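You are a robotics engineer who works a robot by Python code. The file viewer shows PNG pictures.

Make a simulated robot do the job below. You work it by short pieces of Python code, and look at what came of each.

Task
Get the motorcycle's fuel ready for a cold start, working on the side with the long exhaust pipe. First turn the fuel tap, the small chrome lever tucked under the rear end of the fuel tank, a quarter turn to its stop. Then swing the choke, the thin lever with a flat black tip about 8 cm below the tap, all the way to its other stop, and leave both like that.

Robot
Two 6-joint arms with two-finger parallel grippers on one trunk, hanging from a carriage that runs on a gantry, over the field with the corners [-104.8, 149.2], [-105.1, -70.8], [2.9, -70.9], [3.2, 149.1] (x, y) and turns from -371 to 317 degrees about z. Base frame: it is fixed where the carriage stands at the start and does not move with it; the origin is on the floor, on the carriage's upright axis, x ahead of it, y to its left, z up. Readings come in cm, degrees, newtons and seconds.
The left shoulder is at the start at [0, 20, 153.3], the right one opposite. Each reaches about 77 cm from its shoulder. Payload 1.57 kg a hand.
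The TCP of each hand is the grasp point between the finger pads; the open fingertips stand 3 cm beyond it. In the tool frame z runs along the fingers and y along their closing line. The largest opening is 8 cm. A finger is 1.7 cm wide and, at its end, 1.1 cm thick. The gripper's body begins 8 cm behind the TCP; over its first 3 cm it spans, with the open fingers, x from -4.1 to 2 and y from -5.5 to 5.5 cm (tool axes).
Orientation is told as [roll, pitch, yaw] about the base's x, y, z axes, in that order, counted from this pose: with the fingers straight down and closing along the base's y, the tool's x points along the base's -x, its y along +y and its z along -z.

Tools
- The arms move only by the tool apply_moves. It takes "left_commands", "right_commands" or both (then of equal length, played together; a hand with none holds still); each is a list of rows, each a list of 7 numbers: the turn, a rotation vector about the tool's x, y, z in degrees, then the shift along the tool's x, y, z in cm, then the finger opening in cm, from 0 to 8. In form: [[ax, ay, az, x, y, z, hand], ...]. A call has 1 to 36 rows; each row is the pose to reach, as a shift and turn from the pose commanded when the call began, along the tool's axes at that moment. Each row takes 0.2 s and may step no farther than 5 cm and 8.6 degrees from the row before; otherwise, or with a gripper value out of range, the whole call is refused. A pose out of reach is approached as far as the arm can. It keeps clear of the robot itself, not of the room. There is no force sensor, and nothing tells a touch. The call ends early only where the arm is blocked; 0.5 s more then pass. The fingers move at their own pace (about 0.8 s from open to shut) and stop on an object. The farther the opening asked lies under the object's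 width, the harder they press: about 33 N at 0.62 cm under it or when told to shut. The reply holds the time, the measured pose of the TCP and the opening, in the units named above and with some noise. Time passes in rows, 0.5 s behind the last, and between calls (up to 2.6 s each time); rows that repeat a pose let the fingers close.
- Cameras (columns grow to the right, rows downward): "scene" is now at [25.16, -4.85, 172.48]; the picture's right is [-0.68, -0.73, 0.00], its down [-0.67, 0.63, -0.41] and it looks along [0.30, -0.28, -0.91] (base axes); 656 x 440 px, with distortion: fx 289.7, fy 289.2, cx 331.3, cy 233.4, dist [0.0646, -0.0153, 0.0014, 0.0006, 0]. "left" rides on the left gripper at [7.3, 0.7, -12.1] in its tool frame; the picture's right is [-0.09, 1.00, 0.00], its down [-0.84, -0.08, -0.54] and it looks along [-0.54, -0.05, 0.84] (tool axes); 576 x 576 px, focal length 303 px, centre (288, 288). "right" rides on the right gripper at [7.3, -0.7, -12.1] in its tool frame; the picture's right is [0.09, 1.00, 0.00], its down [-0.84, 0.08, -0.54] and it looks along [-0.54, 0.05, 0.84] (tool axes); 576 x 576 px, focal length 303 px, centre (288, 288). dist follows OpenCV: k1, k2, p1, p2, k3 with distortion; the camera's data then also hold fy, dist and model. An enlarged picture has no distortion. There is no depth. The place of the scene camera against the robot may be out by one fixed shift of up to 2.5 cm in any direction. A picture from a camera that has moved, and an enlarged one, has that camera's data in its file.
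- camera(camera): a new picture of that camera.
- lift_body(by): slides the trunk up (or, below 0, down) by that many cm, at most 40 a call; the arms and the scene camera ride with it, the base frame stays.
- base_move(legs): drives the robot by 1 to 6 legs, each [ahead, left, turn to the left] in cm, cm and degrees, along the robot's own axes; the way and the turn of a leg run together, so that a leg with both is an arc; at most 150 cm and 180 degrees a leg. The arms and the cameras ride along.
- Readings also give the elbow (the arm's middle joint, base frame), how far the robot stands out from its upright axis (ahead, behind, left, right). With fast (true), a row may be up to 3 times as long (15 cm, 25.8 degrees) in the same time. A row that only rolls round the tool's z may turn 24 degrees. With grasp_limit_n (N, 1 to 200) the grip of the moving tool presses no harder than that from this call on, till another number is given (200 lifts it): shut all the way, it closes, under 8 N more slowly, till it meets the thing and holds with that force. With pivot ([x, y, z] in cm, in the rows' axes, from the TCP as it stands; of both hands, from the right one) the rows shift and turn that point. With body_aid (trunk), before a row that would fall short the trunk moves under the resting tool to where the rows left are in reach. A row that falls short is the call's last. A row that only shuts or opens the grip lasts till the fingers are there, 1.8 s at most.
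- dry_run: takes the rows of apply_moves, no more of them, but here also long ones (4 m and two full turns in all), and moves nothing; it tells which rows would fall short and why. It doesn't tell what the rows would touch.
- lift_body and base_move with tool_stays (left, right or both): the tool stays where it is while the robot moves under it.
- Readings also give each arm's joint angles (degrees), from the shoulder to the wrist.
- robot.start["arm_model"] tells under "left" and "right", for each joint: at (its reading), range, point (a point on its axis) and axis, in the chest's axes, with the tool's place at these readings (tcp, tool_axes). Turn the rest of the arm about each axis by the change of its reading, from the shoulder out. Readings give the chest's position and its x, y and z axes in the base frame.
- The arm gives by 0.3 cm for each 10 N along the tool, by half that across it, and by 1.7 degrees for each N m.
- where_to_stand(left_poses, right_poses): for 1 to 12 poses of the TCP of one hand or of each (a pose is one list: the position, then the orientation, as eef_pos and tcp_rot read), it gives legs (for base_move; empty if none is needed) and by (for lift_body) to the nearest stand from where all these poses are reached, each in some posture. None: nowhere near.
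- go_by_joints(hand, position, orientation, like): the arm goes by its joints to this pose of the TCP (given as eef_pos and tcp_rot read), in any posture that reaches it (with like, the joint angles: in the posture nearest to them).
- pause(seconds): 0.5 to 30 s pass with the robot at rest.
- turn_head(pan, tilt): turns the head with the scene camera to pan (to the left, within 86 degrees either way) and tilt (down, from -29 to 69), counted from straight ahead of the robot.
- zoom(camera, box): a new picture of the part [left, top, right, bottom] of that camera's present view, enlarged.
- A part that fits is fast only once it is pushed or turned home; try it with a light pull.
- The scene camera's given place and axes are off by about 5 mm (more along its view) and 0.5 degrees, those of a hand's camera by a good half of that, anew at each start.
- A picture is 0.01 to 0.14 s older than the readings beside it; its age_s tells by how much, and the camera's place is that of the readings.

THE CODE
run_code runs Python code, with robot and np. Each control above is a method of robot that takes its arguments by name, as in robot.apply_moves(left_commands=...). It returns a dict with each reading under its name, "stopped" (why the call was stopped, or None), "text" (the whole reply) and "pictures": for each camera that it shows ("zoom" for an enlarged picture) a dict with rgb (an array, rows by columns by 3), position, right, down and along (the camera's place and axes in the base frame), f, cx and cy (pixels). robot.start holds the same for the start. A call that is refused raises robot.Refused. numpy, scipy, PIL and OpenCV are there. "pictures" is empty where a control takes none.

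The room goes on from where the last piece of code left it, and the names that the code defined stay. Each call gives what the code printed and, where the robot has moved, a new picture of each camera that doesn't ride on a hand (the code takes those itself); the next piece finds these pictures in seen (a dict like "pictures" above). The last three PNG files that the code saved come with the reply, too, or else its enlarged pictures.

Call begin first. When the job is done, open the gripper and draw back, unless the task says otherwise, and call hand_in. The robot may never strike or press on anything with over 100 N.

Request:
begin()

```text
The code runs in /workdir/runs/start0.
clock: 0.0
left_eef_pos: [22.91, 19.93, 84.6]
left_tcp_rot: [0.0, -0.1, 0.1]
left_opening: 8.03
left_joint angles: [0.0, 4.2, 0.0, 50.9, 0.0, -55.0, 0.0]
left_elbow: [5.6, 20.2, 123.34]
right_eef_pos: [23.05, -14.97, 84.74]
right_tcp_rot: [0.0, -0.1, 0.1]
right_opening: 7.99
right_joint angles: [-12.2, 5.6, 0.0, 49.4, 0.0, -55.0, 12.2]
right_elbow: [6.26, -18.61, 123.47]
trunk travel left (down, up): [-53.3, 10.3]
robot x, y, heading: [-0.19, 0.12, 0.2]
stands out: [28.5, 9.4, 26.3, 27.5]
chest position: [-0.04, 0.03, 153.38]
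chest axes: [[1.0, 0.0, 0.0], [0.0, 1.0, 0.0], [0.0, 0.0, 1.0]]
head pan, tilt: [-43.2, 66.1]
at 0 s; pictures: scene
```

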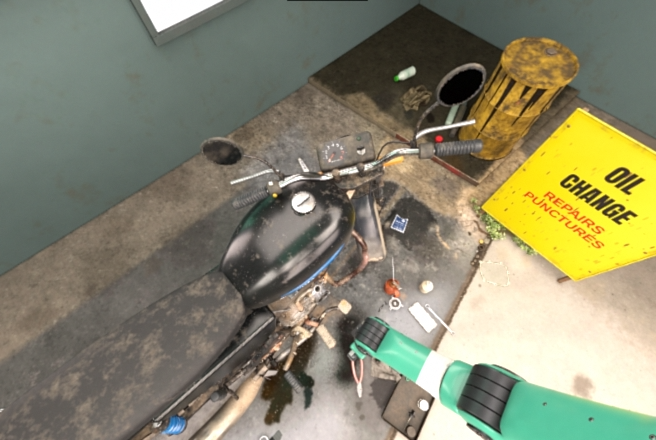

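```python
import json
print(robot.start.keys())
print(robot.start['text'])
print(robot.start['arm_model'])
for k,v in robot.start['pictures'].items():
    print(k,{a:b for a,b in v.items() if a!='rgb'})
from PIL import Image
r=robot.camera(camera='left'); Image.fromarray(r['pictures']['left']['rgb']).save('l.png')
r=robot.camera(camera='right'); Image.fromarray(r['pictures']['right']['rgb']).save('r.png')
r=robot.zoom(camera='scene',box=[200,230,400,380]); Image.fromarray(r['pictures']['zoom']['rgb']).save('z.png')
print(r['text'])
```

```text
dict_keys(['stopped', 'text', 'clock', 'left_eef_pos', 'left_tcp_rot', 'left_opening', 'left_joint angles', 'left_elbow', 'right_eef_pos', 'right_tcp_rot', 'right_opening', 'right_joint angles', 'right_elbow', 'trunk travel left (down, up)', 'robot x, y, heading', 'stands out', 'chest position', 'chest axes', 'head pan, tilt', 'pictures', 'arm_model'])
clock: 0.0
left_eef_pos: [22.91, 19.93, 84.6]
left_tcp_rot: [0.0, -0.1, 0.1]
left_opening: 8.03
left_joint angles: [0.0, 4.2, 0.0, 50.9, 0.0, -55.0, 0.0]
left_elbow: [5.6, 20.2, 123.34]
right_eef_pos: [23.05, -14.97, 84.74]
right_tcp_rot: [0.0, -0.1, 0.1]
right_opening: 7.99
right_joint angles: [-12.2, 5.6, 0.0, 49.4, 0.0, -55.0, 12.2]
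right_elbow: [6.26, -18.61, 123.47]
trunk travel left (down, up): [-53.3, 10.3]
robot x, y, heading: [-0.19, 0.12, 0.2]
stands out: [28.5, 9.4, 26.3, 27.5]
chest position: [-0.04, 0.03, 153.38]
chest axes: [[1.0, 0.0, 0.0], [0.0, 1.0, 0.0], [0.0, 0.0, 1.0]]
head pan, tilt: [-43.2, 66.1]
{'left': {'at': [0.0, 4.21, 0.0, 50.85, 0.0, -55.0, 0.0], 'range': [[-107.0, 107.0], [-66.0, 124.0], [0.0, 0.0], [2.0, 147.0], [-164.0, 164.0], [-55.0, 115.0], [-172.0, 172.0]], 'point': [[0.0, 19.96, 9.52], [0.0, 19.96, 0.0], [0.67, 19.96, -9.06], [5.56, 19.96, -29.96], [9.81, 19.96, -37.01], [22.91, 19.96, -46.17], [22.92, 19.96, -53.17]], 'axis': [[0.0, 0.0, 1.0], [0.0, -1.0, 0.0], [0.0, 0.0, 0.0], [0.0, -1.0, 0.0], [-0.8197, 0.0, 0.5727], [0.0, -1.0, 0.0], [-0.001, 0.0, 1.0]], 'slides': [False, False, False, False, False, False, False], 'tcp': [22.94, 19.96, -68.67], 'tool_axes': [[-1.0, 0.0001, -0.001], [0.0001, 1.0, 0.0], [0.001, 0.0, -1.0]]}, 'right': {'at': [-12.24, 5.6, 0.0, 49.42, 0.0, -55.0, 12.23], 'range': [[-107.0, 107.0], [-66.0, 124.0], [0.0, 0.0], [2.0, 147.0], [-164.0, 164.0], [-55.0, 115.0], [-172.0, 172.0]], 'point': [[0.0, -19.96, 9.52], [0.0, -19.96, 0.0], [0.87, -19.77, -9.04], [6.14, -18.63, -29.82], [10.29, -17.73, -36.87], [23.09, -14.95, -46.04], [23.09, -14.95, -53.04]], 'axis': [[0.0, 0.0, -1.0], [0.2119, -0.9773, 0.0], [0.0, 0.0, 0.0], [0.2119, -0.9773, 0.0], [0.8007, 0.1736, -0.5734], [0.2119, -0.9773, 0.0], [0.0002, 0.0, -1.0]], 'slides': [False, False, False, False, False, False, False], 'tcp': [23.09, -14.95, -68.54], 'tool_axes': [[-1.0, -0.0001, -0.0002], [-0.0001, 1.0, 0.0], [0.0002, 0.0, -1.0]]}}
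scene {'position': array([ 25.16,  -4.85, 172.48]), 'right': array([-0.6847, -0.7288,  0.    ]), 'down': array([-0.6664,  0.626 , -0.405 ]), 'along': array([ 0.2952, -0.2773, -0.9143]), 'f': 289.7, 'cx': 331.3, 'cy': 233.4, 'fy': 289.2, 'dist': array([ 0.0646, -0.0153,  0.0014,  0.0006,  0.    ]), 'model': 'radial', 'age_s': 0.037}
right {'position': array([ 15.7 , -15.59,  96.96]), 'right': array([-9.150e-02,  9.958e-01,  1.000e-04]), 'down': array([0.8372, 0.0769, 0.5415]), 'along': array([ 0.5392,  0.0497, -0.8408]), 'f': 303.4, 'cx': 288.0, 'cy': 288.0, 'age_s': 0.022}
left {'position': array([15.82, 20.61, 96.79]), 'right': array([ 9.110e-02,  9.958e-01, -1.000e-04]), 'down': array([ 0.8364, -0.0765,  0.5428]), 'along': array([ 0.5405, -0.0494, -0.8399]), 'f': 303.4, 'cx': 288.0, 'cy': 288.0, 'age_s': 0.037}
3.00 times; it has an f, cx and cy of its own
at 0 s; pictures: l.png, r.png, z.png
```

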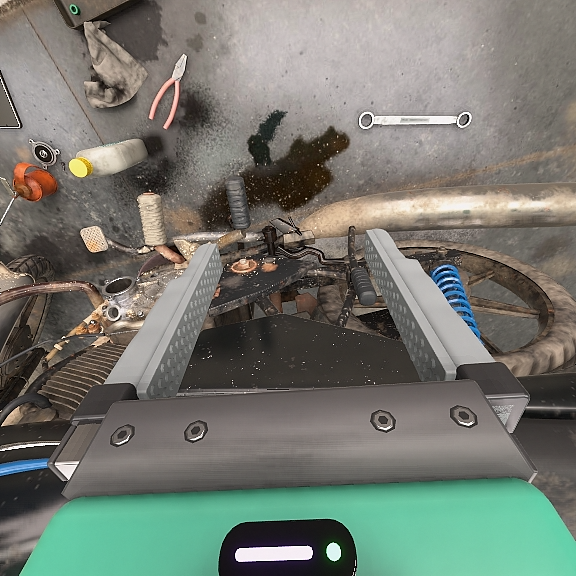

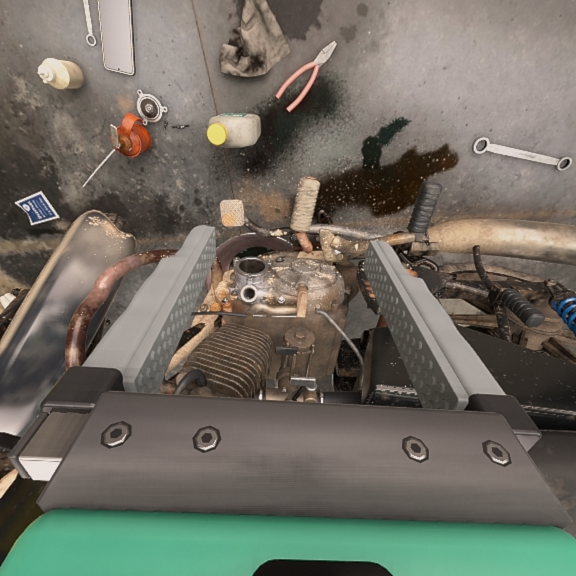

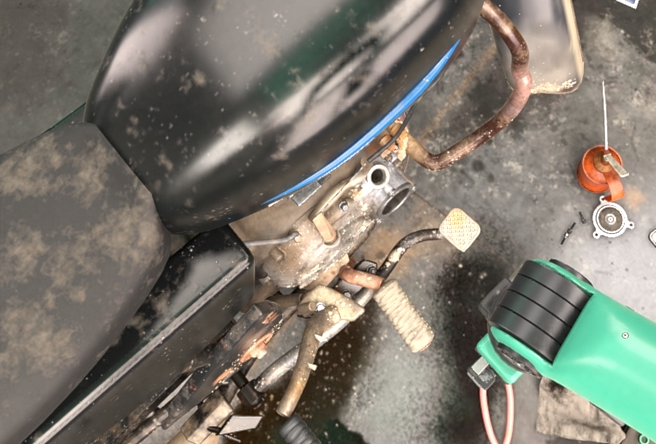

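```python
from scipy.spatial.transform import Rotation as Rot
import cv2
np.set_printoptions(precision=2,suppress=True)
R0=np.diag([-1.,1,-1])
def rpy2R(r): return Rot.from_euler('xyz',r,degrees=True).as_matrix()@R0
def R2rpy(R): return Rot.from_matrix(R@R0.T).as_euler('xyz',degrees=True)
def save(p,name): Image.fromarray(p['rgb']).save(name)
def ray(p,u,v):
    if p.get('dist') is not None and np.any(p['dist']):
        K=np.array([[p['f'],0,p['cx']],[0,p.get('fy',p['f']),p['cy']],[0,0,1]])
        x,y=cv2.undistortPoints(np.array([[[u,v]]],float),K,np.array(p['dist']))[0,0]
    else:
        x=(u-p['cx'])/p['f']; y=(v-p['cy'])/p.get('fy',p['f'])
    d=x*np.array(p['right'])+y*np.array(p['down'])+np.array(p['along'])
    return np.array(p['position']),d/np.linalg.norm(d)
def proj(p,X):
    d=np.array(X,float)-p['position']
    c=np.array([d@p['right'],d@p['down'],d@p['along']])
    if p.get('dist') is not None and np.any(p['dist']):
        K=np.array([[p['f'],0,p['cx']],[0,p.get('fy',p['f']),p['cy']],[0,0,1]])
        return cv2.projectPoints(c[None],np.zeros(3),np.zeros(3),K,np.array(p['dist']))[0][0,0]
    return np.array([p['cx']+p['f']*c[0]/c[2],p['cy']+p.get('fy',p['f'])*c[1]/c[2]])
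def tri(obs):
    A=np.zeros((3,3));b=np.zeros(3);rs=[]
    for p,u,v in obs:
        o,d=ray(p,u,v);M=np.eye(3)-np.outer(d,d);A+=M;b+=M@o;rs.append((o,M))
    X=np.linalg.solve(A,b)
    return X,[round(float(np.linalg.norm(M@(X-o))),2) for o,M in rs]
r=robot.base_move(legs=[[-50,0,0]])
print(r['text'])
r=robot.lift_body(by=-30)
r=robot.turn_head(pan=-8,tilt=42)
print(r['text'])
```

```text
clock: 2.8
left_eef_pos: [-27.57, 19.89, 84.69]
left_tcp_rot: [0.0, 0.0, 0.4]
left_opening: 8.03
left_joint angles: [0.0, 4.2, 0.0, 50.9, 0.0, -55.0, 0.0]
left_elbow: [-44.96, 19.69, 123.28]
right_eef_pos: [-27.14, -14.95, 84.79]
right_tcp_rot: [0.0, 0.0, 0.5]
right_opening: 7.99
right_joint angles: [-12.2, 5.6, 0.0, 49.5, 0.0, -55.0, 12.2]
right_elbow: [-44.05, -18.54, 123.65]
trunk travel left (down, up): [-53.3, 10.3]
robot x, y, heading: [-50.29, -0.43, 0.6]
stands out: [28.5, 9.4, 26.3, 27.5]
chest position: [-50.21, -0.1, 153.35]
chest axes: [[1.0, 0.0074, -0.0009], [-0.0074, 1.0, 0.0], [0.0009, 0.0, 1.0]]
head pan, tilt: [-43.2, 66.1]
clock: 8.4
left_eef_pos: [-27.45, 19.99, 54.55]
left_tcp_rot: [0.0, -0.1, 0.4]
left_opening: 8.03
left_joint angles: [0.0, 4.3, 0.0, 50.6, 0.0, -54.8, 0.0]
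left_elbow: [-44.97, 19.91, 93.49]
right_eef_pos: [-26.99, -14.97, 54.76]
right_tcp_rot: [0.0, 0.0, 0.5]
right_opening: 7.99
right_joint angles: [-12.3, 5.8, 0.0, 48.9, 0.0, -54.7, 12.3]
right_elbow: [-43.91, -18.98, 93.37]
trunk travel left (down, up): [-23.3, 40.3]
robot x, y, heading: [-50.29, -0.43, 0.6]
stands out: [30.9, 9.4, 26.3, 27.5]
chest position: [-50.24, -0.18, 123.36]
chest axes: [[1.0, 0.0074, 0.0], [-0.0074, 1.0, 0.0], [0.0, 0.0, 1.0]]
head pan, tilt: [-8.1, 42.0]
at 8 s; pictures: scene
```

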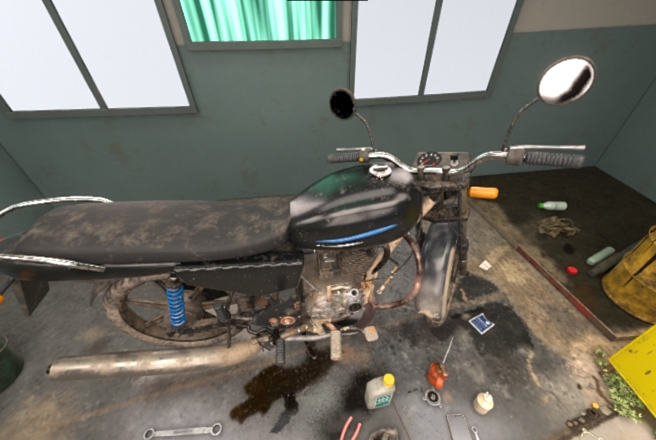

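```python
S1=seen['scene']
z=robot.zoom(camera='scene',box=[270,220,390,300])['pictures']['zoom']; save(z,'z1.png'); Z1=z
r=robot.lift_body(by=-22)
r=robot.turn_head(pan=-8,tilt=35)
print(r['text'])
S2=robot.camera(camera='scene')['pictures']['scene']
print({a:b for a,b in S2.items() if a!='rgb'})
z=robot.zoom(camera='scene',box=[270,200,390,280])['pictures']['zoom']; save(z,'z2.png'); Z2=z
```

```text
clock: 12.8
left_eef_pos: [-27.42, 19.92, 32.71]
left_tcp_rot: [0.0, -0.1, 0.4]
left_opening: 8.03
left_joint angles: [0.0, 4.5, 0.0, 50.0, 0.0, -54.5, 0.0]
left_elbow: [-44.67, 19.6, 71.54]
right_eef_pos: [-26.98, -14.84, 32.77]
right_tcp_rot: [0.0, 0.0, 0.5]
right_opening: 7.99
right_joint angles: [-12.3, 6.0, 0.0, 48.4, 0.0, -54.4, 12.3]
right_elbow: [-43.91, -18.69, 71.7]
trunk travel left (down, up): [-1.3, 62.3]
robot x, y, heading: [-50.29, -0.43, 0.6]
stands out: [31.3, 9.4, 26.3, 27.5]
chest position: [-50.26, -0.14, 101.38]
chest axes: [[1.0, 0.0074, 0.0], [-0.0074, 1.0, 0.0], [0.0, 0.0, 1.0]]
head pan, tilt: [-8.0, 35.0]
{'position': array([-19.19,  -1.47, 125.72]), 'right': array([-0.13, -0.99,  0.  ]), 'down': array([-0.57,  0.08, -0.82]), 'along': array([ 0.81, -0.11, -0.57]), 'f': 289.7, 'cx': 331.3, 'cy': 233.4, 'fy': 289.2, 'dist': array([ 0.06, -0.02,  0.  ,  0.  ,  0.  ]), 'model': 'radial', 'age_s': 0.025}
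at 13 s; pictures: scene, z1.png, z2.png
```

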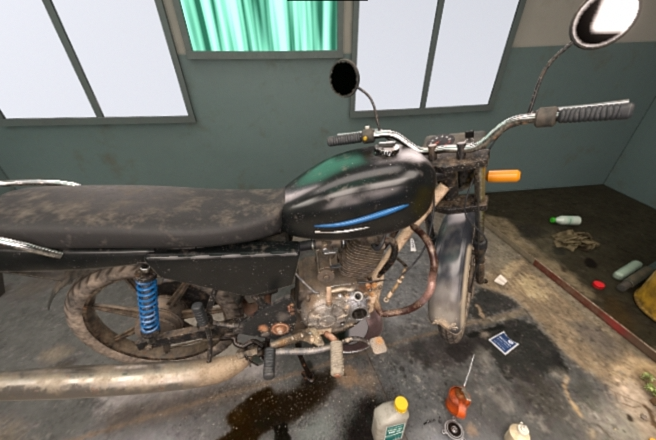

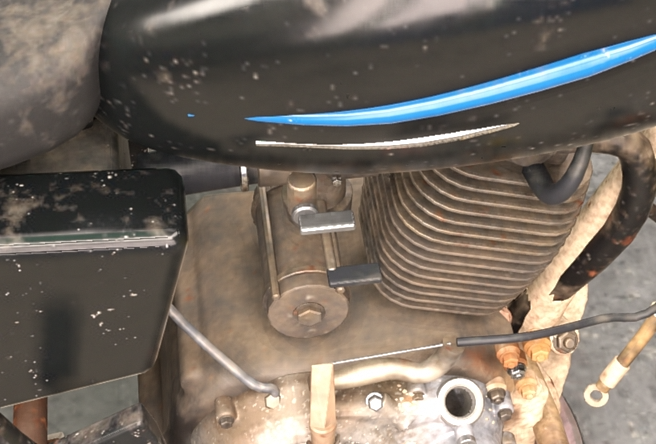

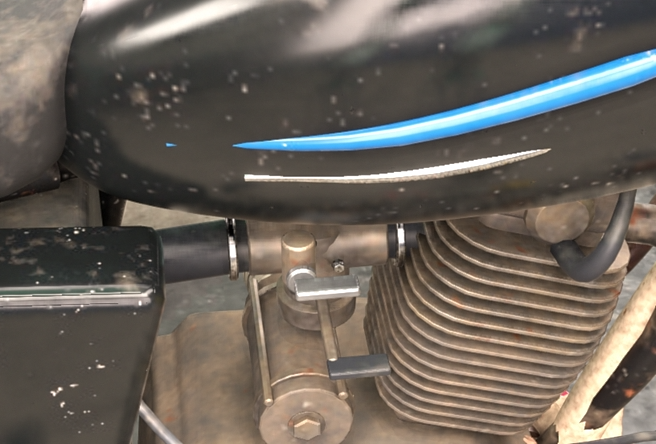

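```python
print('tap left end',tri([(Z1,302,222),(Z2,297,288)]))
print('tap right end',tri([(Z1,354,219),(Z2,359,285)]))
print('choke left',tri([(Z1,329,277),(Z2,329,369)]))
print('choke right',tri([(Z1,380,270),(Z2,390,364)]))
print('tank stripe',tri([(Z1,247,119),(Z2,235,145)]))
print('white stripe',tri([(Z1,256,143),(Z2,245,177)]))
print('side cover corner',tri([(Z1,178,240),(Z2,152,295)]))
print('bowl bolt',tri([(Z1,309,315),(Z2,307,426)]))
```

```text
tap left end (array([51.59, -8.75, 68.74]), [0.1, 0.1])
tap right end (array([ 51.39, -12.26,  68.74]), [0.05, 0.05])
choke left (array([ 53.66, -10.83,  60.51]), [0.08, 0.08])
choke right (array([ 54.43, -14.69,  59.8 ]), [0.01, 0.01])
tank stripe (array([50.62, -5.46, 79.48]), [0.05, 0.05])
white stripe (array([50.55, -5.92, 77.44]), [0.06, 0.06])
side cover corner (array([48.41, -0.55, 71.65]), [0.09, 0.09])
bowl bolt (array([56.13, -9.66, 53.55]), [0.05, 0.05])
at 13 s; pictures: none, as the robot has not moved
```

```python
last=r
def upd(r):
    global last
    if 'right_eef_pos' in r: last=r
    return r
def pose(h): return np.array(last[h+'_eef_pos'],float),rpy2R(last[h+'_tcp_rot'])
def show(h=None):
    for hh in ([h] if h else ['left','right']):
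        print(hh,last[hh+'_eef_pos'],last[hh+'_tcp_rot'],'open',last[hh+'_opening'],'q',last[hh+'_joint angles'],'elb',last[hh+'_elbow'])
    print('stopped',last['stopped'],'base',last['robot x, y, heading'],'chest',last['chest position'])
def mkrows(p0,Ra,p1,Rb,g,step=2.5,astep=6,hold=0):
    rv=Rot.from_matrix(Ra.T@Rb).as_rotvec(degrees=True); d=Ra.T@(np.array(p1)-p0)
    n=max(1,int(np.ceil(max(np.linalg.norm(d)/step,np.linalg.norm(rv)/astep))))
    rows=[[*(rv*(i/n)),*(d*(i/n)),g] for i in range(1,n+1)]
    rows+= [rows[-1]]*hold
    return [[float(x) for x in q] for q in rows]
def move(h,p1,Rb=None,g=None,step=2.5,astep=6,hold=1,dry=False,**kw):
    p0,Ra=pose(h)
    if Rb is None: Rb=Ra
    if g is None: g=G[h]
    rows=mkrows(p0,Ra,p1,Rb,g,step,astep,hold)
    if dry:
        return robot.dry_run(**{h+'_commands':rows})['text']
    G[h]=g
    r=upd(robot.apply_moves(**{h+'_commands':rows},**kw))
    if r['stopped']: print('STOPPED',r['stopped'])
    return r
G={'left':8,'right':8}
Rh=rpy2R([0,-90,0])
print(move('right',[-8,-15,66],Rh,dry=True))
print(move('left',[-8,20,66],Rh,dry=True))
```

```text
right hand would fall short: row 1, 2, 3 (row 1: joint 5 at its end (1 is at the shoulder); short by 2.1 cm and 4.0 degrees; another posture of the arm reaches the last pose; with body_aid the robot looks for a place from which the rows are in reach)
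left hand would fall short: row 1, 2 (row 1: joint 5 at its end (1 is at the shoulder); short by 2.1 cm and 4.0 degrees; another posture of the arm reaches the last pose; with body_aid the robot looks for a place from which the rows are in reach)
at 13 s; pictures: scene
```

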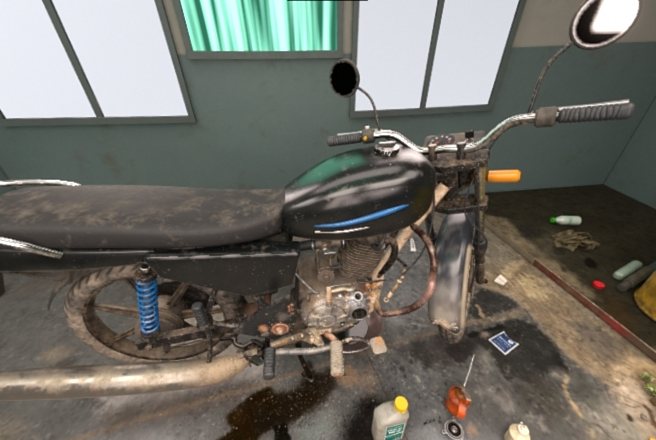

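```python
for h,y in (('right',-15),('left',20)):
    p,Ra=pose(h)
    Rm=rpy2R([0,-30,0])
    print(move(h,p+[10,0,6],Rm,dry=True))
    move(h,p+[10,0,6],Rm)
    print(move(h,[-6,y,66],Rh,dry=True))
    move(h,[-6,y,66],Rh)
show()
r=robot.camera(camera='right'); save(r['pictures']['right'],'r.png')
```

```text
every row is in reach
every row is in reach
every row is in reach
left hand would fall short: row 11 (row 11: the arm can't take that pose from this posture; short by 0.8 cm and 2.0 degrees; another posture of the arm reaches the last pose; with body_aid the robot looks for a place from which the rows are in reach)
left [-7.27, 20.12, 63.19] [-1.8, -83.8, 2.0] open 8.03 q [0.0, -10.8, 0.0, 95.6, 13.4, -1.0, -13.2] elb [-52.95, 19.65, 71.35]
right [-5.91, -14.9, 66.05] [143.2, -89.8, -143.0] open 7.99 q [-13.2, -8.0, 0.0, 93.7, -107.7, -14.3, 108.2] elb [-51.24, -20.02, 70.97]
stopped None base [-50.29, -0.43, 0.6] chest [-50.25, -0.14, 101.38]
at 22 s; pictures: scene, r.png
```

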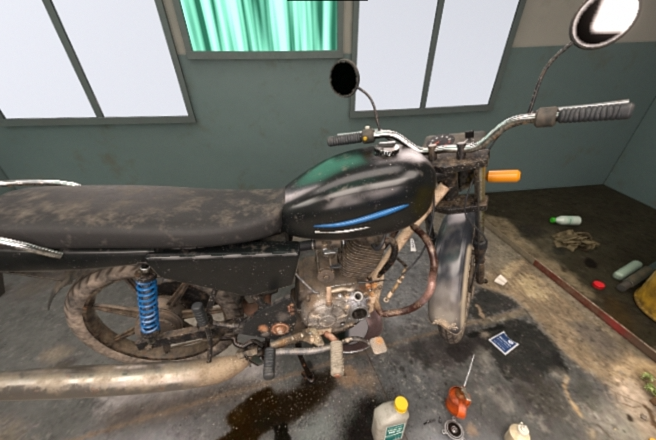

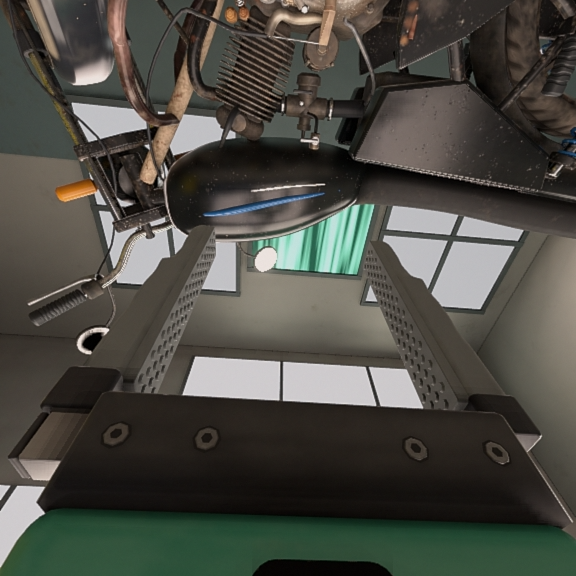

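```python
print('grip end',tri([(S1,584,160),(S2,632,110)]))
print('grip inner',tri([(S1,527,157),(S2,558,115)]))
print('mirror',tri([(S1,566,80),(S2,606,18)]))
print('indicator',tri([(S1,497,193),(S2,520,176)]))
print('peg end',tri([(S1,336,359),(S2,337,375)]))
print('peg2 end',tri([(S1,281,362),(S2,269,378)]))
print('bottle cap',tri([(S1,388,378),(S2,401,402)]))
print('shock top',tri([(S1,173,277),(S2,144,268)]))
print('rear peg',tri([(S1,222,312),(S2,200,305)]))
AM=robot.start['arm_model']
def fk(h,q):
    m=AM[h]; T=np.eye(4); pts=[]
    for i in range(7):
        ax=np.array(m['axis'][i]); pt=np.array(m['point'][i])
        pts.append((T@np.r_[pt,1])[:3])
        if np.linalg.norm(ax)<.5: continue
        Ri=Rot.from_rotvec(ax/np.linalg.norm(ax)*np.radians(q[i]-m['at'][i])).as_matrix()
        Ti=np.eye(4);Ti[:3,:3]=Ri;Ti[:3,3]=pt-Ri@pt
        T=T@Ti
    return (T@np.r_[m['tcp'],1])[:3],T[:3,:3]@np.array(m['tool_axes']).T,pts
def chest():
    return np.array(last['chest position']),np.array(last['chest axes']).T
c,C=chest()
p,R,_=fk('right',last['right_joint angles']); print(c+C@p,C@R,pose('right'))
```

```text
grip end (array([ 37.77, -71.  , 110.68]), [0.05, 0.05])
grip inner (array([ 45.21, -62.48, 108.49]), [0.22, 0.22])
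mirror (array([ 47.9 , -65.44, 126.  ]), [0.18, 0.18])
indicator (array([ 58.33, -70.81,  87.4 ]), [0.08, 0.08])
peg end (array([ 30.97, -10.01,  34.93]), [0.07, 0.07])
peg2 end (array([30.76, 10.65, 38.89]), [0.25, 0.25])
bottle cap (array([ 26.46, -31.03,  22.08]), [0.1, 0.1])
shock top (array([49.48, 42.15, 70.3 ]), [0.08, 0.08])
rear peg (array([34.51, 24.62, 68.92]), [0.16, 0.16])
[ -5.94 -14.86  65.86] [[ 0. -0.  1.]
 [-0.  1.  0.]
 [-1. -0.  0.]] (array([ -5.91, -14.9 ,  66.05]), array([[ 0., -0.,  1.],
       [ 0.,  1.,  0.],
       [-1.,  0.,  0.]]))
at 22 s; pictures: none, as the robot has not moved
```

```python
def rot180(p,name): Image.fromarray(p['rgb'][::-1,::-1]).save(name)
def cam(h): return upd(robot.camera(camera=h))['pictures'][h]
def zoom_at(h,X,half,p=None):
    if p is None: p=cam(h)
    u,v=proj(p,X); H,W=p['rgb'].shape[:2]
    hw=half*W/H
    u=np.clip(u,hw,W-hw); v=np.clip(v,half,H-half)
    return robot.zoom(camera=h,box=[float(u-hw),float(v-half),float(u+hw),float(v+half)])['pictures']['zoom']
def flip(p):
    q=dict(p); H,W=p['rgb'].shape[:2]
    q['rgb']=np.ascontiguousarray(p['rgb'][::-1,::-1]); q['right']=-np.array(p['right']); q['down']=-np.array(p['down'])
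    q['cx']=W-p['cx']; q['cy']=H-p['cy']; return q
r=upd(robot.base_move(legs=[[25,0,0]]))
show()
move('right',[30,-10,66],rpy2R([0,-80,0]))
show('right')
A=cam('right'); save(flip(A),'r.png')
ZA=flip(zoom_at('right',[52,-10,64],60,A)); save(ZA,'za.png')
L=cam('left'); save(flip(L),'l.png')
```

```text
left [17.25, 20.2, 63.18] [-1.8, -83.8, 2.0] open 8.03 q [0.0, -10.8, 0.0, 95.6, 13.4, -1.0, -13.3] elb [-27.89, 20.14, 71.27]
right [18.63, -14.67, 65.96] [139.5, -89.8, -139.5] open 7.99 q [-13.2, -8.0, 0.0, 93.7, -107.6, -14.3, 108.2] elb [-26.59, -20.07, 71.03]
stopped None base [-25.93, 0.26, 0.7] chest [-25.53, 0.01, 101.42]
right [30.03, -9.94, 66.17] [0.4, -79.9, -0.5] open 7.99 q [-16.3, 15.3, 0.0, 75.3, -56.7, -19.9, 58.2] elb [-14.38, -16.69, 72.96]
stopped None base [-25.91, 0.26, 0.7] chest [-25.63, 0.11, 101.44]
at 26 s; pictures: scene, r.png, za.png, l.png
```

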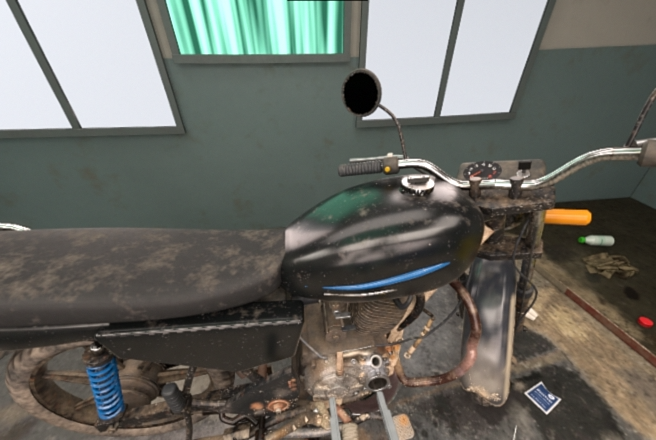

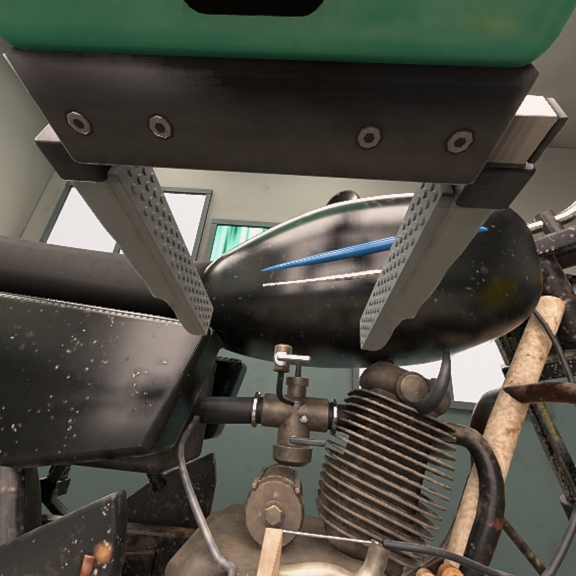

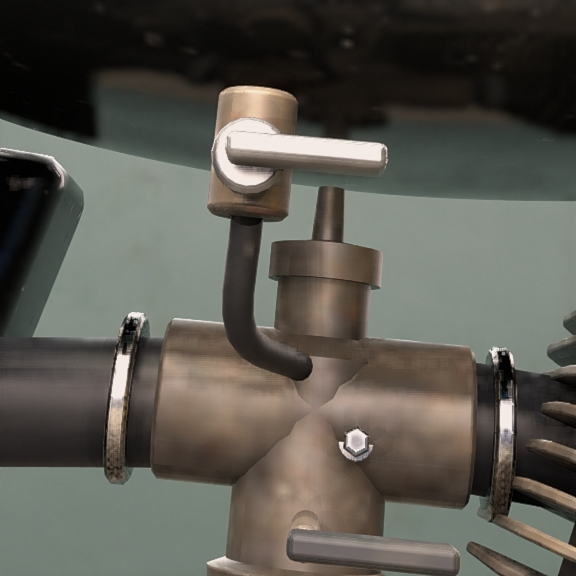

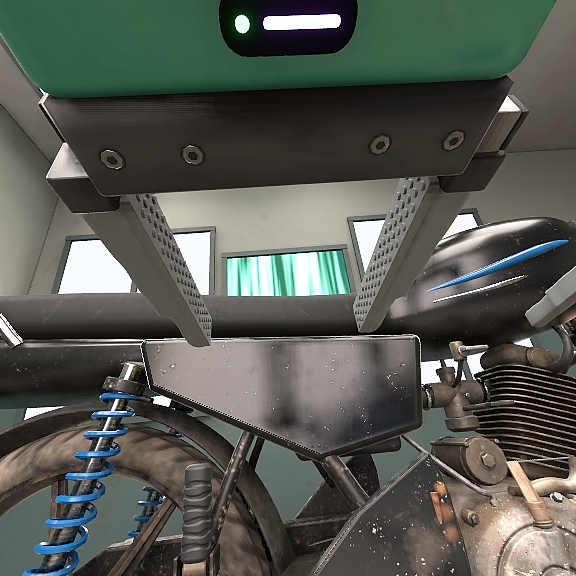

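```python
ZL=flip(zoom_at('left',[53,-10,64],50,L)); save(ZL,'zl.png')
move('right',[40,-4,70],rpy2R([0,-75,0]))
show('right')
B=cam('right'); ZB=flip(zoom_at('right',[52.5,-10.5,64],90,B)); save(ZB,'zb.png')
move('right',[40,-21,70],rpy2R([0,-75,0]))
show('right')
Cc=cam('right'); ZC=flip(zoom_at('right',[52.5,-10.5,64],90,Cc)); save(ZC,'zc.png')
```

```text
right [40.03, -4.22, 69.95] [0.0, -75.1, 0.1] open 7.99 q [-19.3, 44.3, 0.0, 37.9, -67.9, -20.3, 71.8] elb [-3.35, -11.82, 82.2]
stopped None base [-25.92, 0.26, 0.7] chest [-25.66, 0.09, 101.44]
right [40.06, -20.8, 69.85] [0.0, -75.0, -0.3] open 7.99 q [1.4, 35.2, 0.0, 55.7, 3.4, -15.8, -3.5] elb [-5.24, -20.4, 78.82]
stopped None base [-25.91, 0.26, 0.7] chest [-25.64, 0.1, 101.44]
at 30 s; pictures: scene, zl.png, zb.png, zc.png
```

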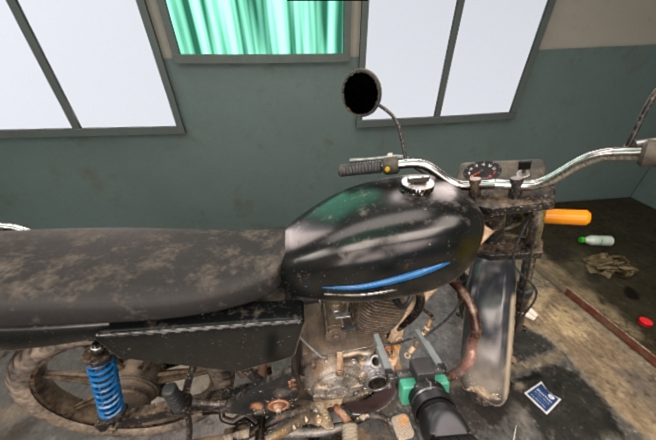

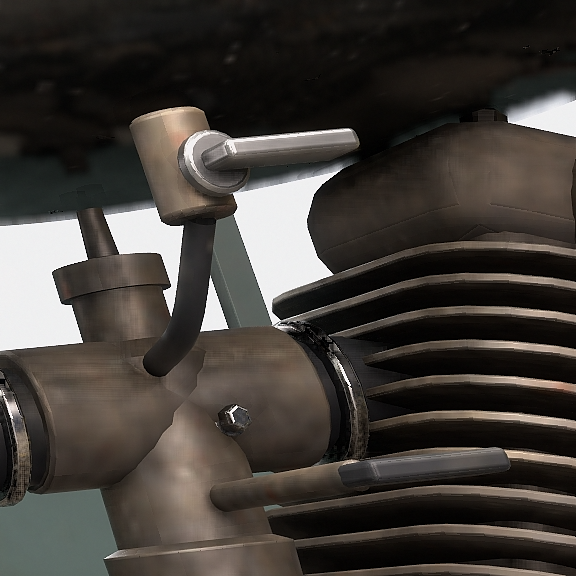

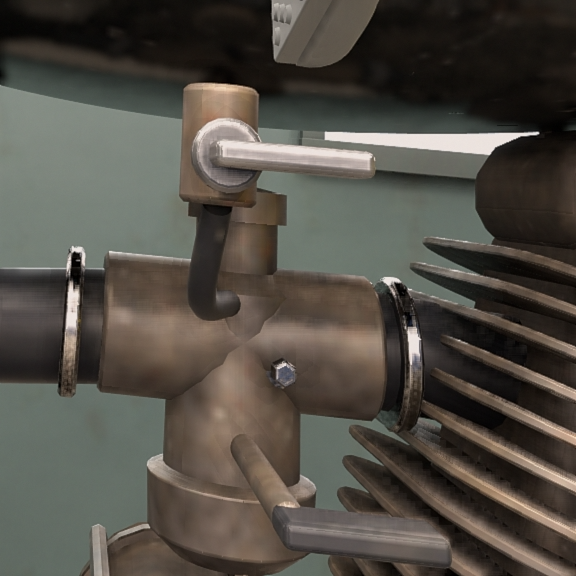

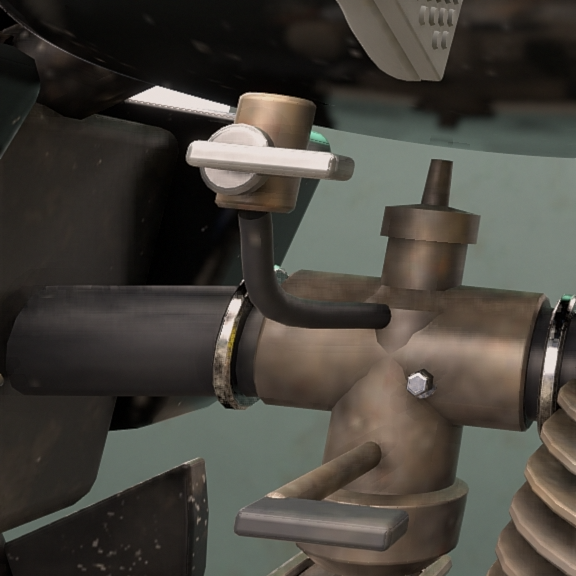

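```python
V=[ZA,ZB,ZC,ZL]
F={'tap FL':[(227,148),(218,153),(189,153),(231,150)],
'tap FR':[(385,158),(374,165),(332,165),(357,139)],
'disc':[(248,155),(226,155),(234,158),(217,163)],
'body top':[(258,92),(220,88),(277,100),(167,116)],
'choke FL':[(289,545),(287,535),(237,522),(370,472)],
'choke FR':[(458,561),(450,553),(388,535),(508,460)],
'rod base':[(305,522),(242,447),(370,455),(222,496)],
'screw':[(356,441),(284,373),(419,383),(238,418)],
'cone top':[(331,187),None,(442,160),(89,209)]}
for k,v in F.items():
    print(k,tri([(p,*uv) for p,uv in zip(V,v) if uv]),tri([(p,*uv) for p,uv in zip(V[:3],v[:3]) if uv]))
print('tap back right',tri([(ZC,353,168),(ZB,370,165),(ZA,385,160)]))
for p in V: print(p['position'],p['f'])
```

```text
tap FL (array([50.48, -8.3 , 67.02]), [0.23, 0.09, 0.07, 0.29]) (array([50.33, -8.35, 66.91]), [0.14, 0.06, 0.09])
tap FR (array([ 50.5 , -11.9 ,  67.06]), [0.19, 0.16, 0.1, 0.29]) (array([ 50.19, -11.96,  66.96]), [0.12, 0.06, 0.06])
disc (array([51.93, -8.71, 67.07]), [0.16, 0.1, 0.07, 0.25]) (array([51.73, -8.77, 66.97]), [0.09, 0.03, 0.06])
body top (array([53.52, -8.73, 68.87]), [0.11, 0.1, 0.12, 0.26]) (array([53.29, -8.79, 68.75]), [0.03, 0.05, 0.02])
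choke FL (array([ 52.62, -10.41,  58.83]), [0.17, 0.19, 0.11, 0.44]) (array([ 52.39, -10.49,  58.74]), [0.05, 0.02, 0.04])
choke FR (array([ 52.58, -14.1 ,  58.85]), [0.18, 0.2, 0.06, 0.39]) (array([ 52.32, -14.16,  58.79]), [0.07, 0.02, 0.09])
rod base (array([ 60.6 , -10.78,  58.86]), [0.15, 0.17, 0.15, 0.46]) (array([ 60.47, -10.84,  58.73]), [0.01, 0.0, 0.01])
screw (array([ 60.56, -12.01,  61.02]), [0.18, 0.16, 0.1, 0.42]) (array([ 60.36, -12.07,  60.91]), [0.05, 0.02, 0.04])
cone top (array([ 63.22, -10.79,  68.22]), [0.21, 0.15, 0.34]) (array([ 62.9 , -10.87,  68.02]), [0.04, 0.04])
tap back right (array([ 51.09, -12.08,  67.01]), [0.02, 0.07, 0.09])
[ 16.82 -10.59  61.13] 1456.3
[26.21 -4.88 65.97] 970.8
[ 26.42 -21.47  66.04] 970.8
[ 4.64 20.73 57.21] 1747.5
at 30 s; pictures: none, as the robot has not moved
```

```python
from scipy.optimize import least_squares
def ik(h,p,R,q0,c=None,C=None):
    if c is None: c,C=chest()
    pl=C.T@(np.array(p)-c); Rl=C.T@R
    idx=[0,1,3,4,5,6]; rg=np.array(AM[h]['range'])[idx]
    def f(x):
        q=np.zeros(7);q[idx]=x; pp,RR,_=fk(h,q)
        return np.r_[pp-pl,Rot.from_matrix(RR.T@Rl).as_rotvec()*30]
    x0=np.clip(np.array(q0,float)[idx],rg[:,0]+.1,rg[:,1]-.1)
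    s=least_squares(f,x0,bounds=(rg[:,0],rg[:,1])); q=np.zeros(7);q[idx]=s.x
    return q,np.linalg.norm(s.fun)
def Rx(a): return Rot.from_euler('x',a,degrees=True).as_matrix()
def Ry(a): return Rot.from_euler('y',a,degrees=True).as_matrix()
def Rz(a): return Rot.from_euler('z',a,degrees=True).as_matrix()
Rs=Rx(-90)@Rh
print(Rs)
for cc in ([-10,0,101.4],[-10,-10,101.4],[-10,-15,101.4],[-8,9,108],[-5,9,110],[-5,0,110]):
    for q0 in ([0,30,0,50,-90,-25,0],[0,30,0,30,0,30,90],[0,30,0,30,0,30,-90]):
        o=[ik('right',[48.4,-10.8,67],Rs,q0,np.array(cc,float),np.eye(3))]
        o.append(ik('right',[48.4,-8.8,65],Rh,o[0][0],np.array(cc,float),np.eye(3)))
        o.append(ik('right',[50.5,-13,58.7],Rs,o[0][0],np.array(cc,float),np.eye(3)))
        o.append(ik('right',[40,-10.8,67],Rs,o[0][0],np.array(cc,float),np.eye(3)))
        print(cc,[(np.round(q).astype(int).tolist(),round(e,1)) for q,e in o])
S3=seen['scene']
print('rear peg',tri([(S3,172,392),(flip(L),197,468)]))
print('side cover corner',tri([(flip(L),416,338),(flip(A),209,333)]))
```

```text
[[-0.  0.  1.]
 [-1.  0. -0.]
 [-0. -1. -0.]]
[-10, 0, 101.4] [([-14, 22, 0, 57, -126, -18, 37], np.float64(0.0)), ([-17, 26, 0, 45, -136, -25, 139], np.float64(0.0)), ([-10, 37, 0, 14, -164, -38, 78], np.float64(2.9)), ([-18, 4, 0, 83, -98, -19, 9], np.float64(0.0))]
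[-10, 0, 101.4] [([-14, 22, 0, 57, -126, -18, 37], np.float64(0.0)), ([-17, 26, 0, 45, -136, -25, 139], np.float64(0.0)), ([-10, 37, 0, 14, -164, -38, 78], np.float64(2.9)), ([-18, 4, 0, 83, -98, -19, 9], np.float64(0.0))]
[-10, 0, 101.4] [([-14, 22, 0, 57, 54, 18, -143], np.float64(0.0)), ([-17, 26, 0, 45, 44, 25, -41], np.float64(0.0)), ([-10, 37, 0, 14, 16, 38, -102], np.float64(2.9)), ([-18, 4, 0, 83, 82, 19, -171], np.float64(0.0))]
[-10, -10, 101.4] [([-28, 34, 0, 36, -123, -34, 38], np.float64(0.0)), ([-30, 43, 0, 14, -133, -43, 142], np.float64(1.0)), ([-23, 39, 0, 14, -144, -38, 62], np.float64(4.7)), ([-35, 14, 0, 70, -99, -35, 10], np.float64(0.0))]
[-10, -10, 101.4] [([-28, 34, 0, 36, -123, -34, 38], np.float64(0.0)), ([-30, 43, 0, 14, -133, -43, 142], np.float64(1.0)), ([-23, 39, 0, 14, -144, -38, 62], np.float64(4.7)), ([-35, 14, 0, 70, -99, -35, 10], np.float64(0.0))]
[-10, -10, 101.4] [([-28, 34, 0, 36, 57, 34, -142], np.float64(0.0)), ([-30, 43, 0, 14, 47, 43, -38], np.float64(1.0)), ([-23, 39, 0, 14, 36, 38, -118], np.float64(4.7)), ([-35, 14, 0, 70, 81, 35, -170], np.float64(0.0))]
[-10, -15, 101.4] [([-34, 45, 0, 14, -127, -43, 46], np.float64(0.9)), ([-35, 45, 0, 14, -125, -43, 135], np.float64(2.8)), ([-29, 41, 0, 14, -135, -39, 55], np.float64(6.1)), ([-41, 21, 0, 59, -101, -42, 15], np.float64(0.0))]
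[-10, -15, 101.4] [([-34, 45, 0, 14, -127, -43, 46], np.float64(0.9)), ([-35, 45, 0, 14, -125, -43, 135], np.float64(2.8)), ([-29, 41, 0, 14, -135, -39, 55], np.float64(6.1)), ([-41, 21, 0, 59, -101, -42, 15], np.float64(0.0))]
[-10, -15, 101.4] [([-34, 45, 0, 14, 53, 43, -134], np.float64(0.9)), ([-35, 45, 0, 14, 55, 43, -45], np.float64(2.8)), ([-29, 41, 0, 14, 45, 39, -125], np.float64(6.1)), ([-42, 45, 0, 2, 53, 60, -126], np.float64(3.1))]
[-8, 9, 108] [([-4, 20, 0, 45, -164, -24, 75], np.float64(1.9)), ([-6, 25, 0, 31, -164, -33, 167], np.float64(1.8)), ([-3, 29, 0, 21, -164, -35, 77], np.float64(7.0)), ([-3, 2, 0, 71, -164, -18, 75], np.float64(1.1))]
[-8, 9, 108] [([0, 23, 0, 37, 1, 30, -90], np.float64(0.0)), ([-4, 32, 0, 14, 5, 43, -4], np.float64(0.5)), ([3, 31, 0, 14, -5, 39, -87], np.float64(5.9)), ([0, 2, 0, 69, 1, 19, -91], np.float64(0.0))]
[-8, 9, 108] [([0, 23, 0, 37, 1, 30, -90], np.float64(0.0)), ([-4, 32, 0, 14, 5, 43, -4], np.float64(0.5)), ([3, 31, 0, 14, -5, 39, -87], np.float64(5.9)), ([0, 2, 0, 69, 1, 19, -91], np.float64(0.0))]
[-5, 9, 110] [([-4, 16, 0, 47, -164, -27, 76], np.float64(2.0)), ([-7, 21, 0, 32, -164, -37, 167], np.float64(1.7)), ([-4, 25, 0, 21, -164, -38, 78], np.float64(7.0)), ([-4, -2, 0, 70, -164, -23, 75], np.float64(1.3))]
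[-5, 9, 110] [([0, 18, 0, 39, 1, 32, -90], np.float64(0.0)), ([-4, 28, 0, 14, 5, 47, -4], np.float64(0.3)), ([3, 28, 0, 14, -5, 42, -87], np.float64(5.8)), ([0, -2, 0, 68, 1, 24, -91], np.float64(0.0))]
[-5, 9, 110] [([0, 18, 0, 39, 1, 32, -90], np.float64(0.0)), ([-4, 28, 0, 14, 5, 47, -4], np.float64(0.3)), ([3, 28, 0, 14, -5, 42, -87], np.float64(5.8)), ([0, -2, 0, 68, 1, 24, -91], np.float64(0.0))]
[-5, 0, 110] [([-17, 24, 0, 30, -153, -39, 69], np.float64(0.0)), ([-20, 30, 0, 14, -153, -47, 162], np.float64(1.3)), ([-11, 28, 0, 14, -164, -42, 79], np.float64(6.1)), ([-22, 2, 0, 64, -136, -33, 51], np.float64(0.0))]
[-5, 0, 110] [([-17, 24, 0, 30, -153, -39, 69], np.float64(0.0)), ([-20, 30, 0, 14, -153, -47, 162], np.float64(1.3)), ([-11, 28, 0, 14, -164, -42, 79], np.float64(6.1)), ([-22, 2, 0, 64, -136, -33, 51], np.float64(0.0))]
[-5, 0, 110] [([-17, 24, 0, 30, 27, 39, -111], np.float64(0.0)), ([-20, 30, 0, 14, 27, 47, -18], np.float64(1.3)), ([-11, 28, 0, 14, 16, 43, -101], np.float64(6.1)), ([-22, 2, 0, 64, 44, 33, -129], np.float64(0.0))]
rear peg (array([46.05, 31.08, 55.2 ]), [0.23, 0.23])
side cover corner (array([49.75, -0.55, 69.07]), [0.37, 0.37])
at 30 s; pictures: none, as the robot has not moved
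```

```python
move('right',[36,-15,67],rpy2R([0,-75,0]))
move('right',[35,-11,66],rpy2R([0,-80,0]))
Rl=rpy2R([0,-72,-35])
print(move('left',[31,8,68],Rl,dry=True))
show()
```

```text
every row is in reach
left [17.32, 20.09, 63.2] [-1.8, -83.8, 2.0] open 8.03 q [0.0, -10.8, 0.0, 95.6, 13.5, -1.0, -13.3] elb [-27.89, 20.14, 71.27]
right [35.15, -11.06, 65.93] [-0.2, -80.0, 0.3] open 7.99 q [-12.7, 26.1, 0.0, 57.6, -73.0, -13.4, 74.8] elb [-9.55, -16.27, 75.85]
stopped None base [-25.91, 0.26, 0.7] chest [-25.64, 0.11, 101.44]
at 33 s; pictures: scene
```

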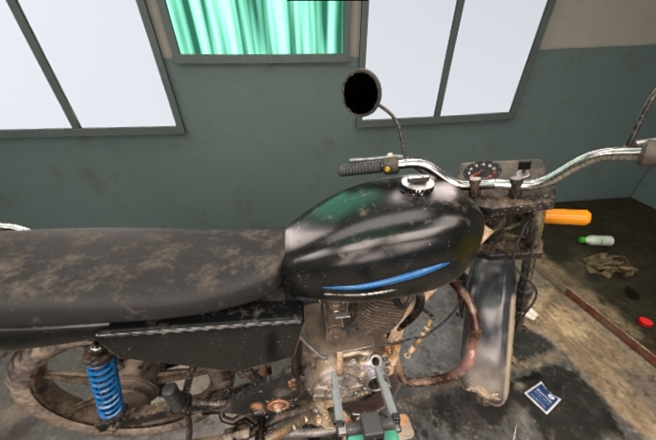

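```python
move('left',[31,8,68],Rl)
show()
r=upd(robot.base_move(legs=[[19,-4.5,0]],tool_stays='both'))
print(r['text'])
L=cam('left'); save(flip(L),'l.png')
A2=cam('right'); save(flip(A2),'r.png')
```

```text
left [31.15, 8.06, 67.89] [0.1, -71.9, -35.4] open 8.03 q [0.2, 24.3, 0.0, 72.9, 54.0, -43.4, -57.6] elb [-10.33, 20.23, 75.12]
right [35.15, -11.04, 65.94] [-0.3, -79.9, 0.4] open 7.99 q [-12.8, 26.1, 0.0, 57.6, -72.7, -13.5, 74.5] elb [-9.55, -16.27, 75.85]
stopped None base [-25.91, 0.26, 0.7] chest [-25.64, 0.11, 101.44]
clock: 39.0
left_eef_pos: [31.03, 8.03, 67.93]
left_tcp_rot: [0.1, -72.0, -34.9]
left_opening: 8.03
left_joint angles: [6.8, -0.4, 0.0, 107.6, 51.8, -54.5, -52.2]
left_elbow: [-9.61, 17.51, 71.25]
right_eef_pos: [35.12, -11.02, 65.96]
right_tcp_rot: [-0.4, -79.8, 0.7]
right_opening: 7.99
right_joint angles: [-24.6, 2.1, 0.0, 92.5, -59.3, -28.9, 60.5]
right_elbow: [-8.34, -20.98, 71.13]
trunk travel left (down, up): [-1.4, 62.2]
robot x, y, heading: [-12.65, -3.08, 0.7]
stands out: [50.8, 9.4, 29.0, 28.3]
chest position: [-12.66, -3.06, 101.49]
chest axes: [[1.0, 0.009, -0.0002], [-0.009, 1.0, -0.0001], [0.0002, 0.0001, 1.0]]
head pan, tilt: [-8.0, 35.0]
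cut short: leg 1
at 39 s; pictures: scene, l.png, r.png
```

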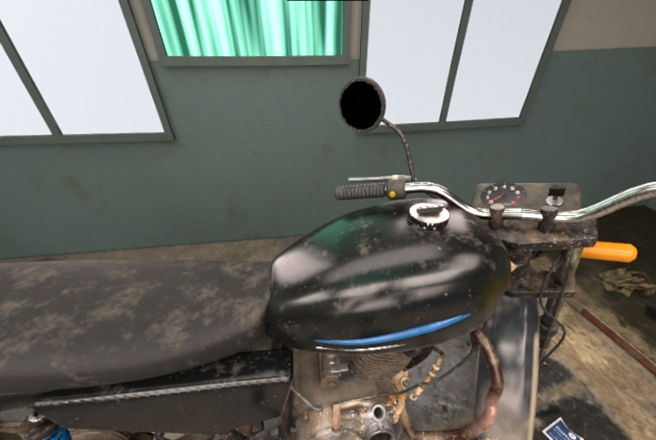

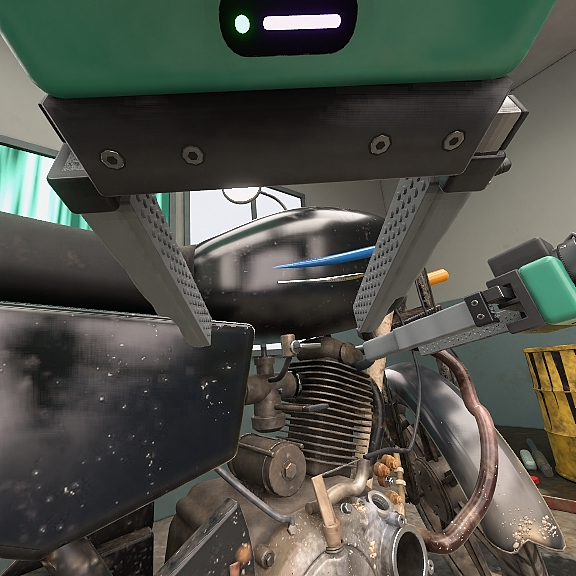

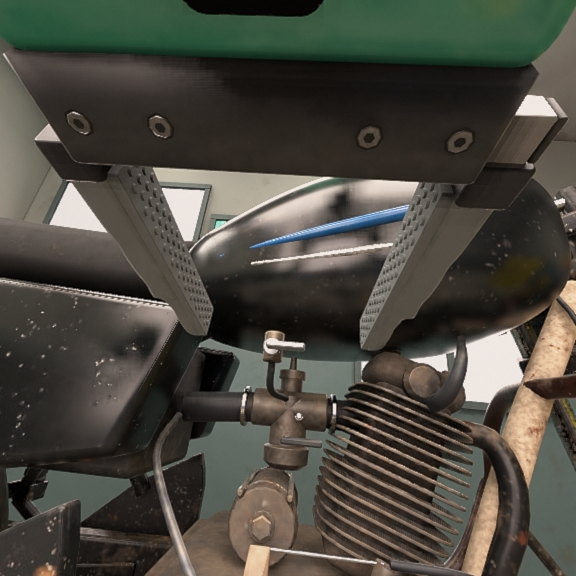

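```python
r=upd(robot.base_move(legs=[[5,-1,0]],tool_stays='right'))
show()
print(move('right',[40,-10.9,67],Rs,g=2.2,dry=True))
move('right',[40,-10.9,67],Rs,g=2.2,hold=3)
show()
L=cam('left'); save(flip(L),'l.png')
A3=cam('right'); save(A3,'r.png')
ZL2=flip(zoom_at('left',[51,-10,64],80,L)); save(ZL2,'zl.png')
```

```text
left [36.02, 7.26, 67.83] [0.0, -72.0, -35.2] open 8.03 q [6.8, -0.4, 0.0, 107.5, 51.8, -54.5, -52.2] elb [-4.66, 16.58, 71.4]
right [35.12, -11.0, 65.99] [-0.4, -79.9, 0.5] open 7.99 q [-31.7, -5.4, 0.0, 100.9, -64.1, -35.4, 65.4] elb [-6.98, -23.79, 71.04]
stopped None base [-7.83, -4.18, 0.5] chest [-7.74, -3.86, 101.56]
every row is in reach
left [36.02, 7.23, 67.83] [0.0, -72.0, -35.2] open 8.03 q [6.8, -0.4, 0.0, 107.5, 51.8, -54.5, -52.2] elb [-4.66, 16.58, 71.4]
right [40.02, -10.94, 67.02] [-90.2, 0.1, 90.0] open 2.18 q [-27.0, 2.8, 0.0, 84.4, -95.9, -27.6, 6.5] elb [-3.03, -21.73, 71.76]
stopped None base [-7.81, -4.19, 0.5] chest [-7.74, -3.88, 101.56]
at 45 s; pictures: scene, l.png, r.png, zl.png
```

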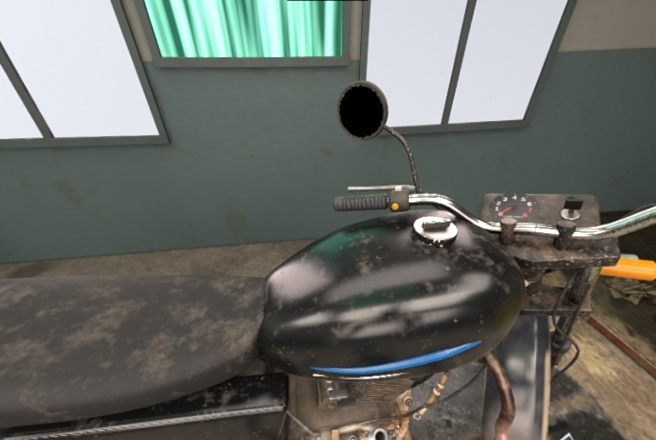

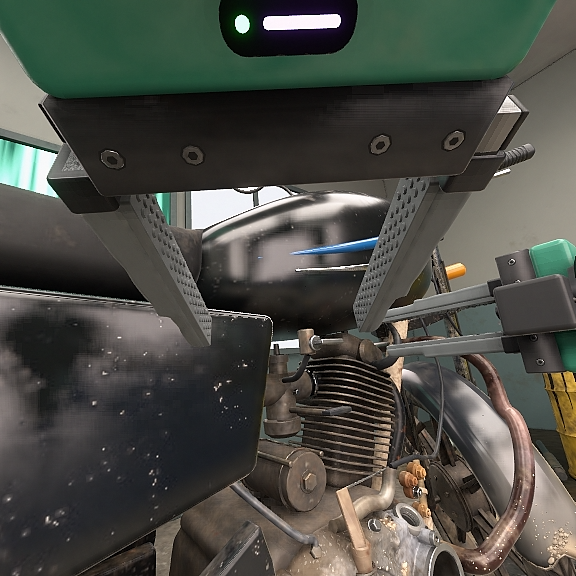

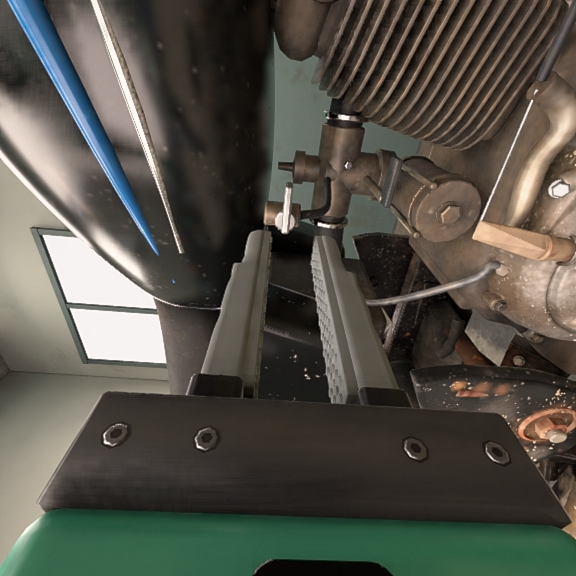

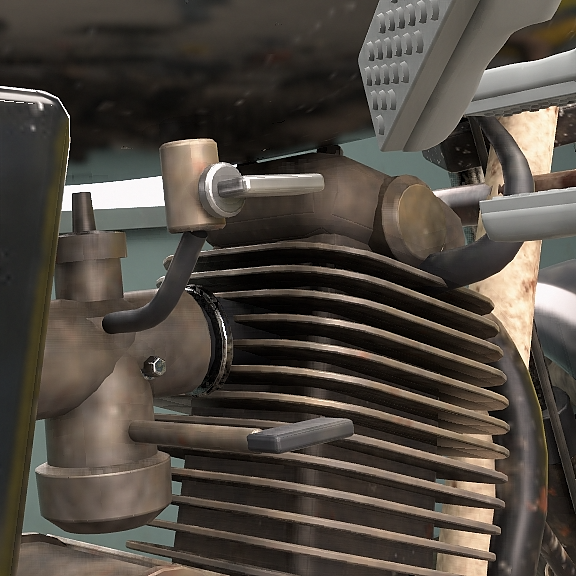

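```python
def rotcw(p):
    # image turned 90 deg clockwise, with the camera data to match
    q=dict(p); H,W=p['rgb'].shape[:2]
    q['rgb']=np.ascontiguousarray(np.rot90(p['rgb'],-1)); q['right']=-np.array(p['down']); q['down']=np.array(p['right'])
    q['cx']=H-p['cy']; q['cy']=p['cx']; return q
def upright(p):
    best=None
    for i in range(4):
        if best is None or p['down'][2]<best['down'][2]: best=p
        p=rotcw(p)
    return best
def mark(p,pts,name):
    im=p['rgb'].copy()
    for X in pts:
        u,v=proj(p,X); cv2.drawMarker(im,(int(round(u)),int(round(v))),(255,0,255),cv2.MARKER_CROSS,9,1)
    Image.fromarray(im).save(name)
move('right',[45.3,-10.9,67],Rs,step=1.5,hold=2)
show('right')
ZD=upright(zoom_at('right',[50.5,-10.5,66],60)); 
ZL3=upright(zoom_at('left',[50,-10,66],50))
p,R=pose('right')
tips=[p+R@[sx*.85,sy*1.09,3] for sx in(-1,1) for sy in (-1,1)]
lev=[[50.3,-8.35,66.95],[50.25,-11.96,66.95],[51.73,-8.77,66.97]]
mark(ZD,tips+lev,'zr.png'); mark(ZL3,tips+lev,'zl.png')
```

```text
right [45.19, -10.89, 66.97] [-89.9, -0.2, 90.1] open 2.18 q [-22.6, 12.6, 0.0, 71.7, -102.9, -23.7, 14.2] elb [1.47, -20.34, 72.41]
stopped None base [-7.81, -4.19, 0.5] chest [-7.75, -3.89, 101.56]
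at 46 s; pictures: scene, zr.png, zl.png
```

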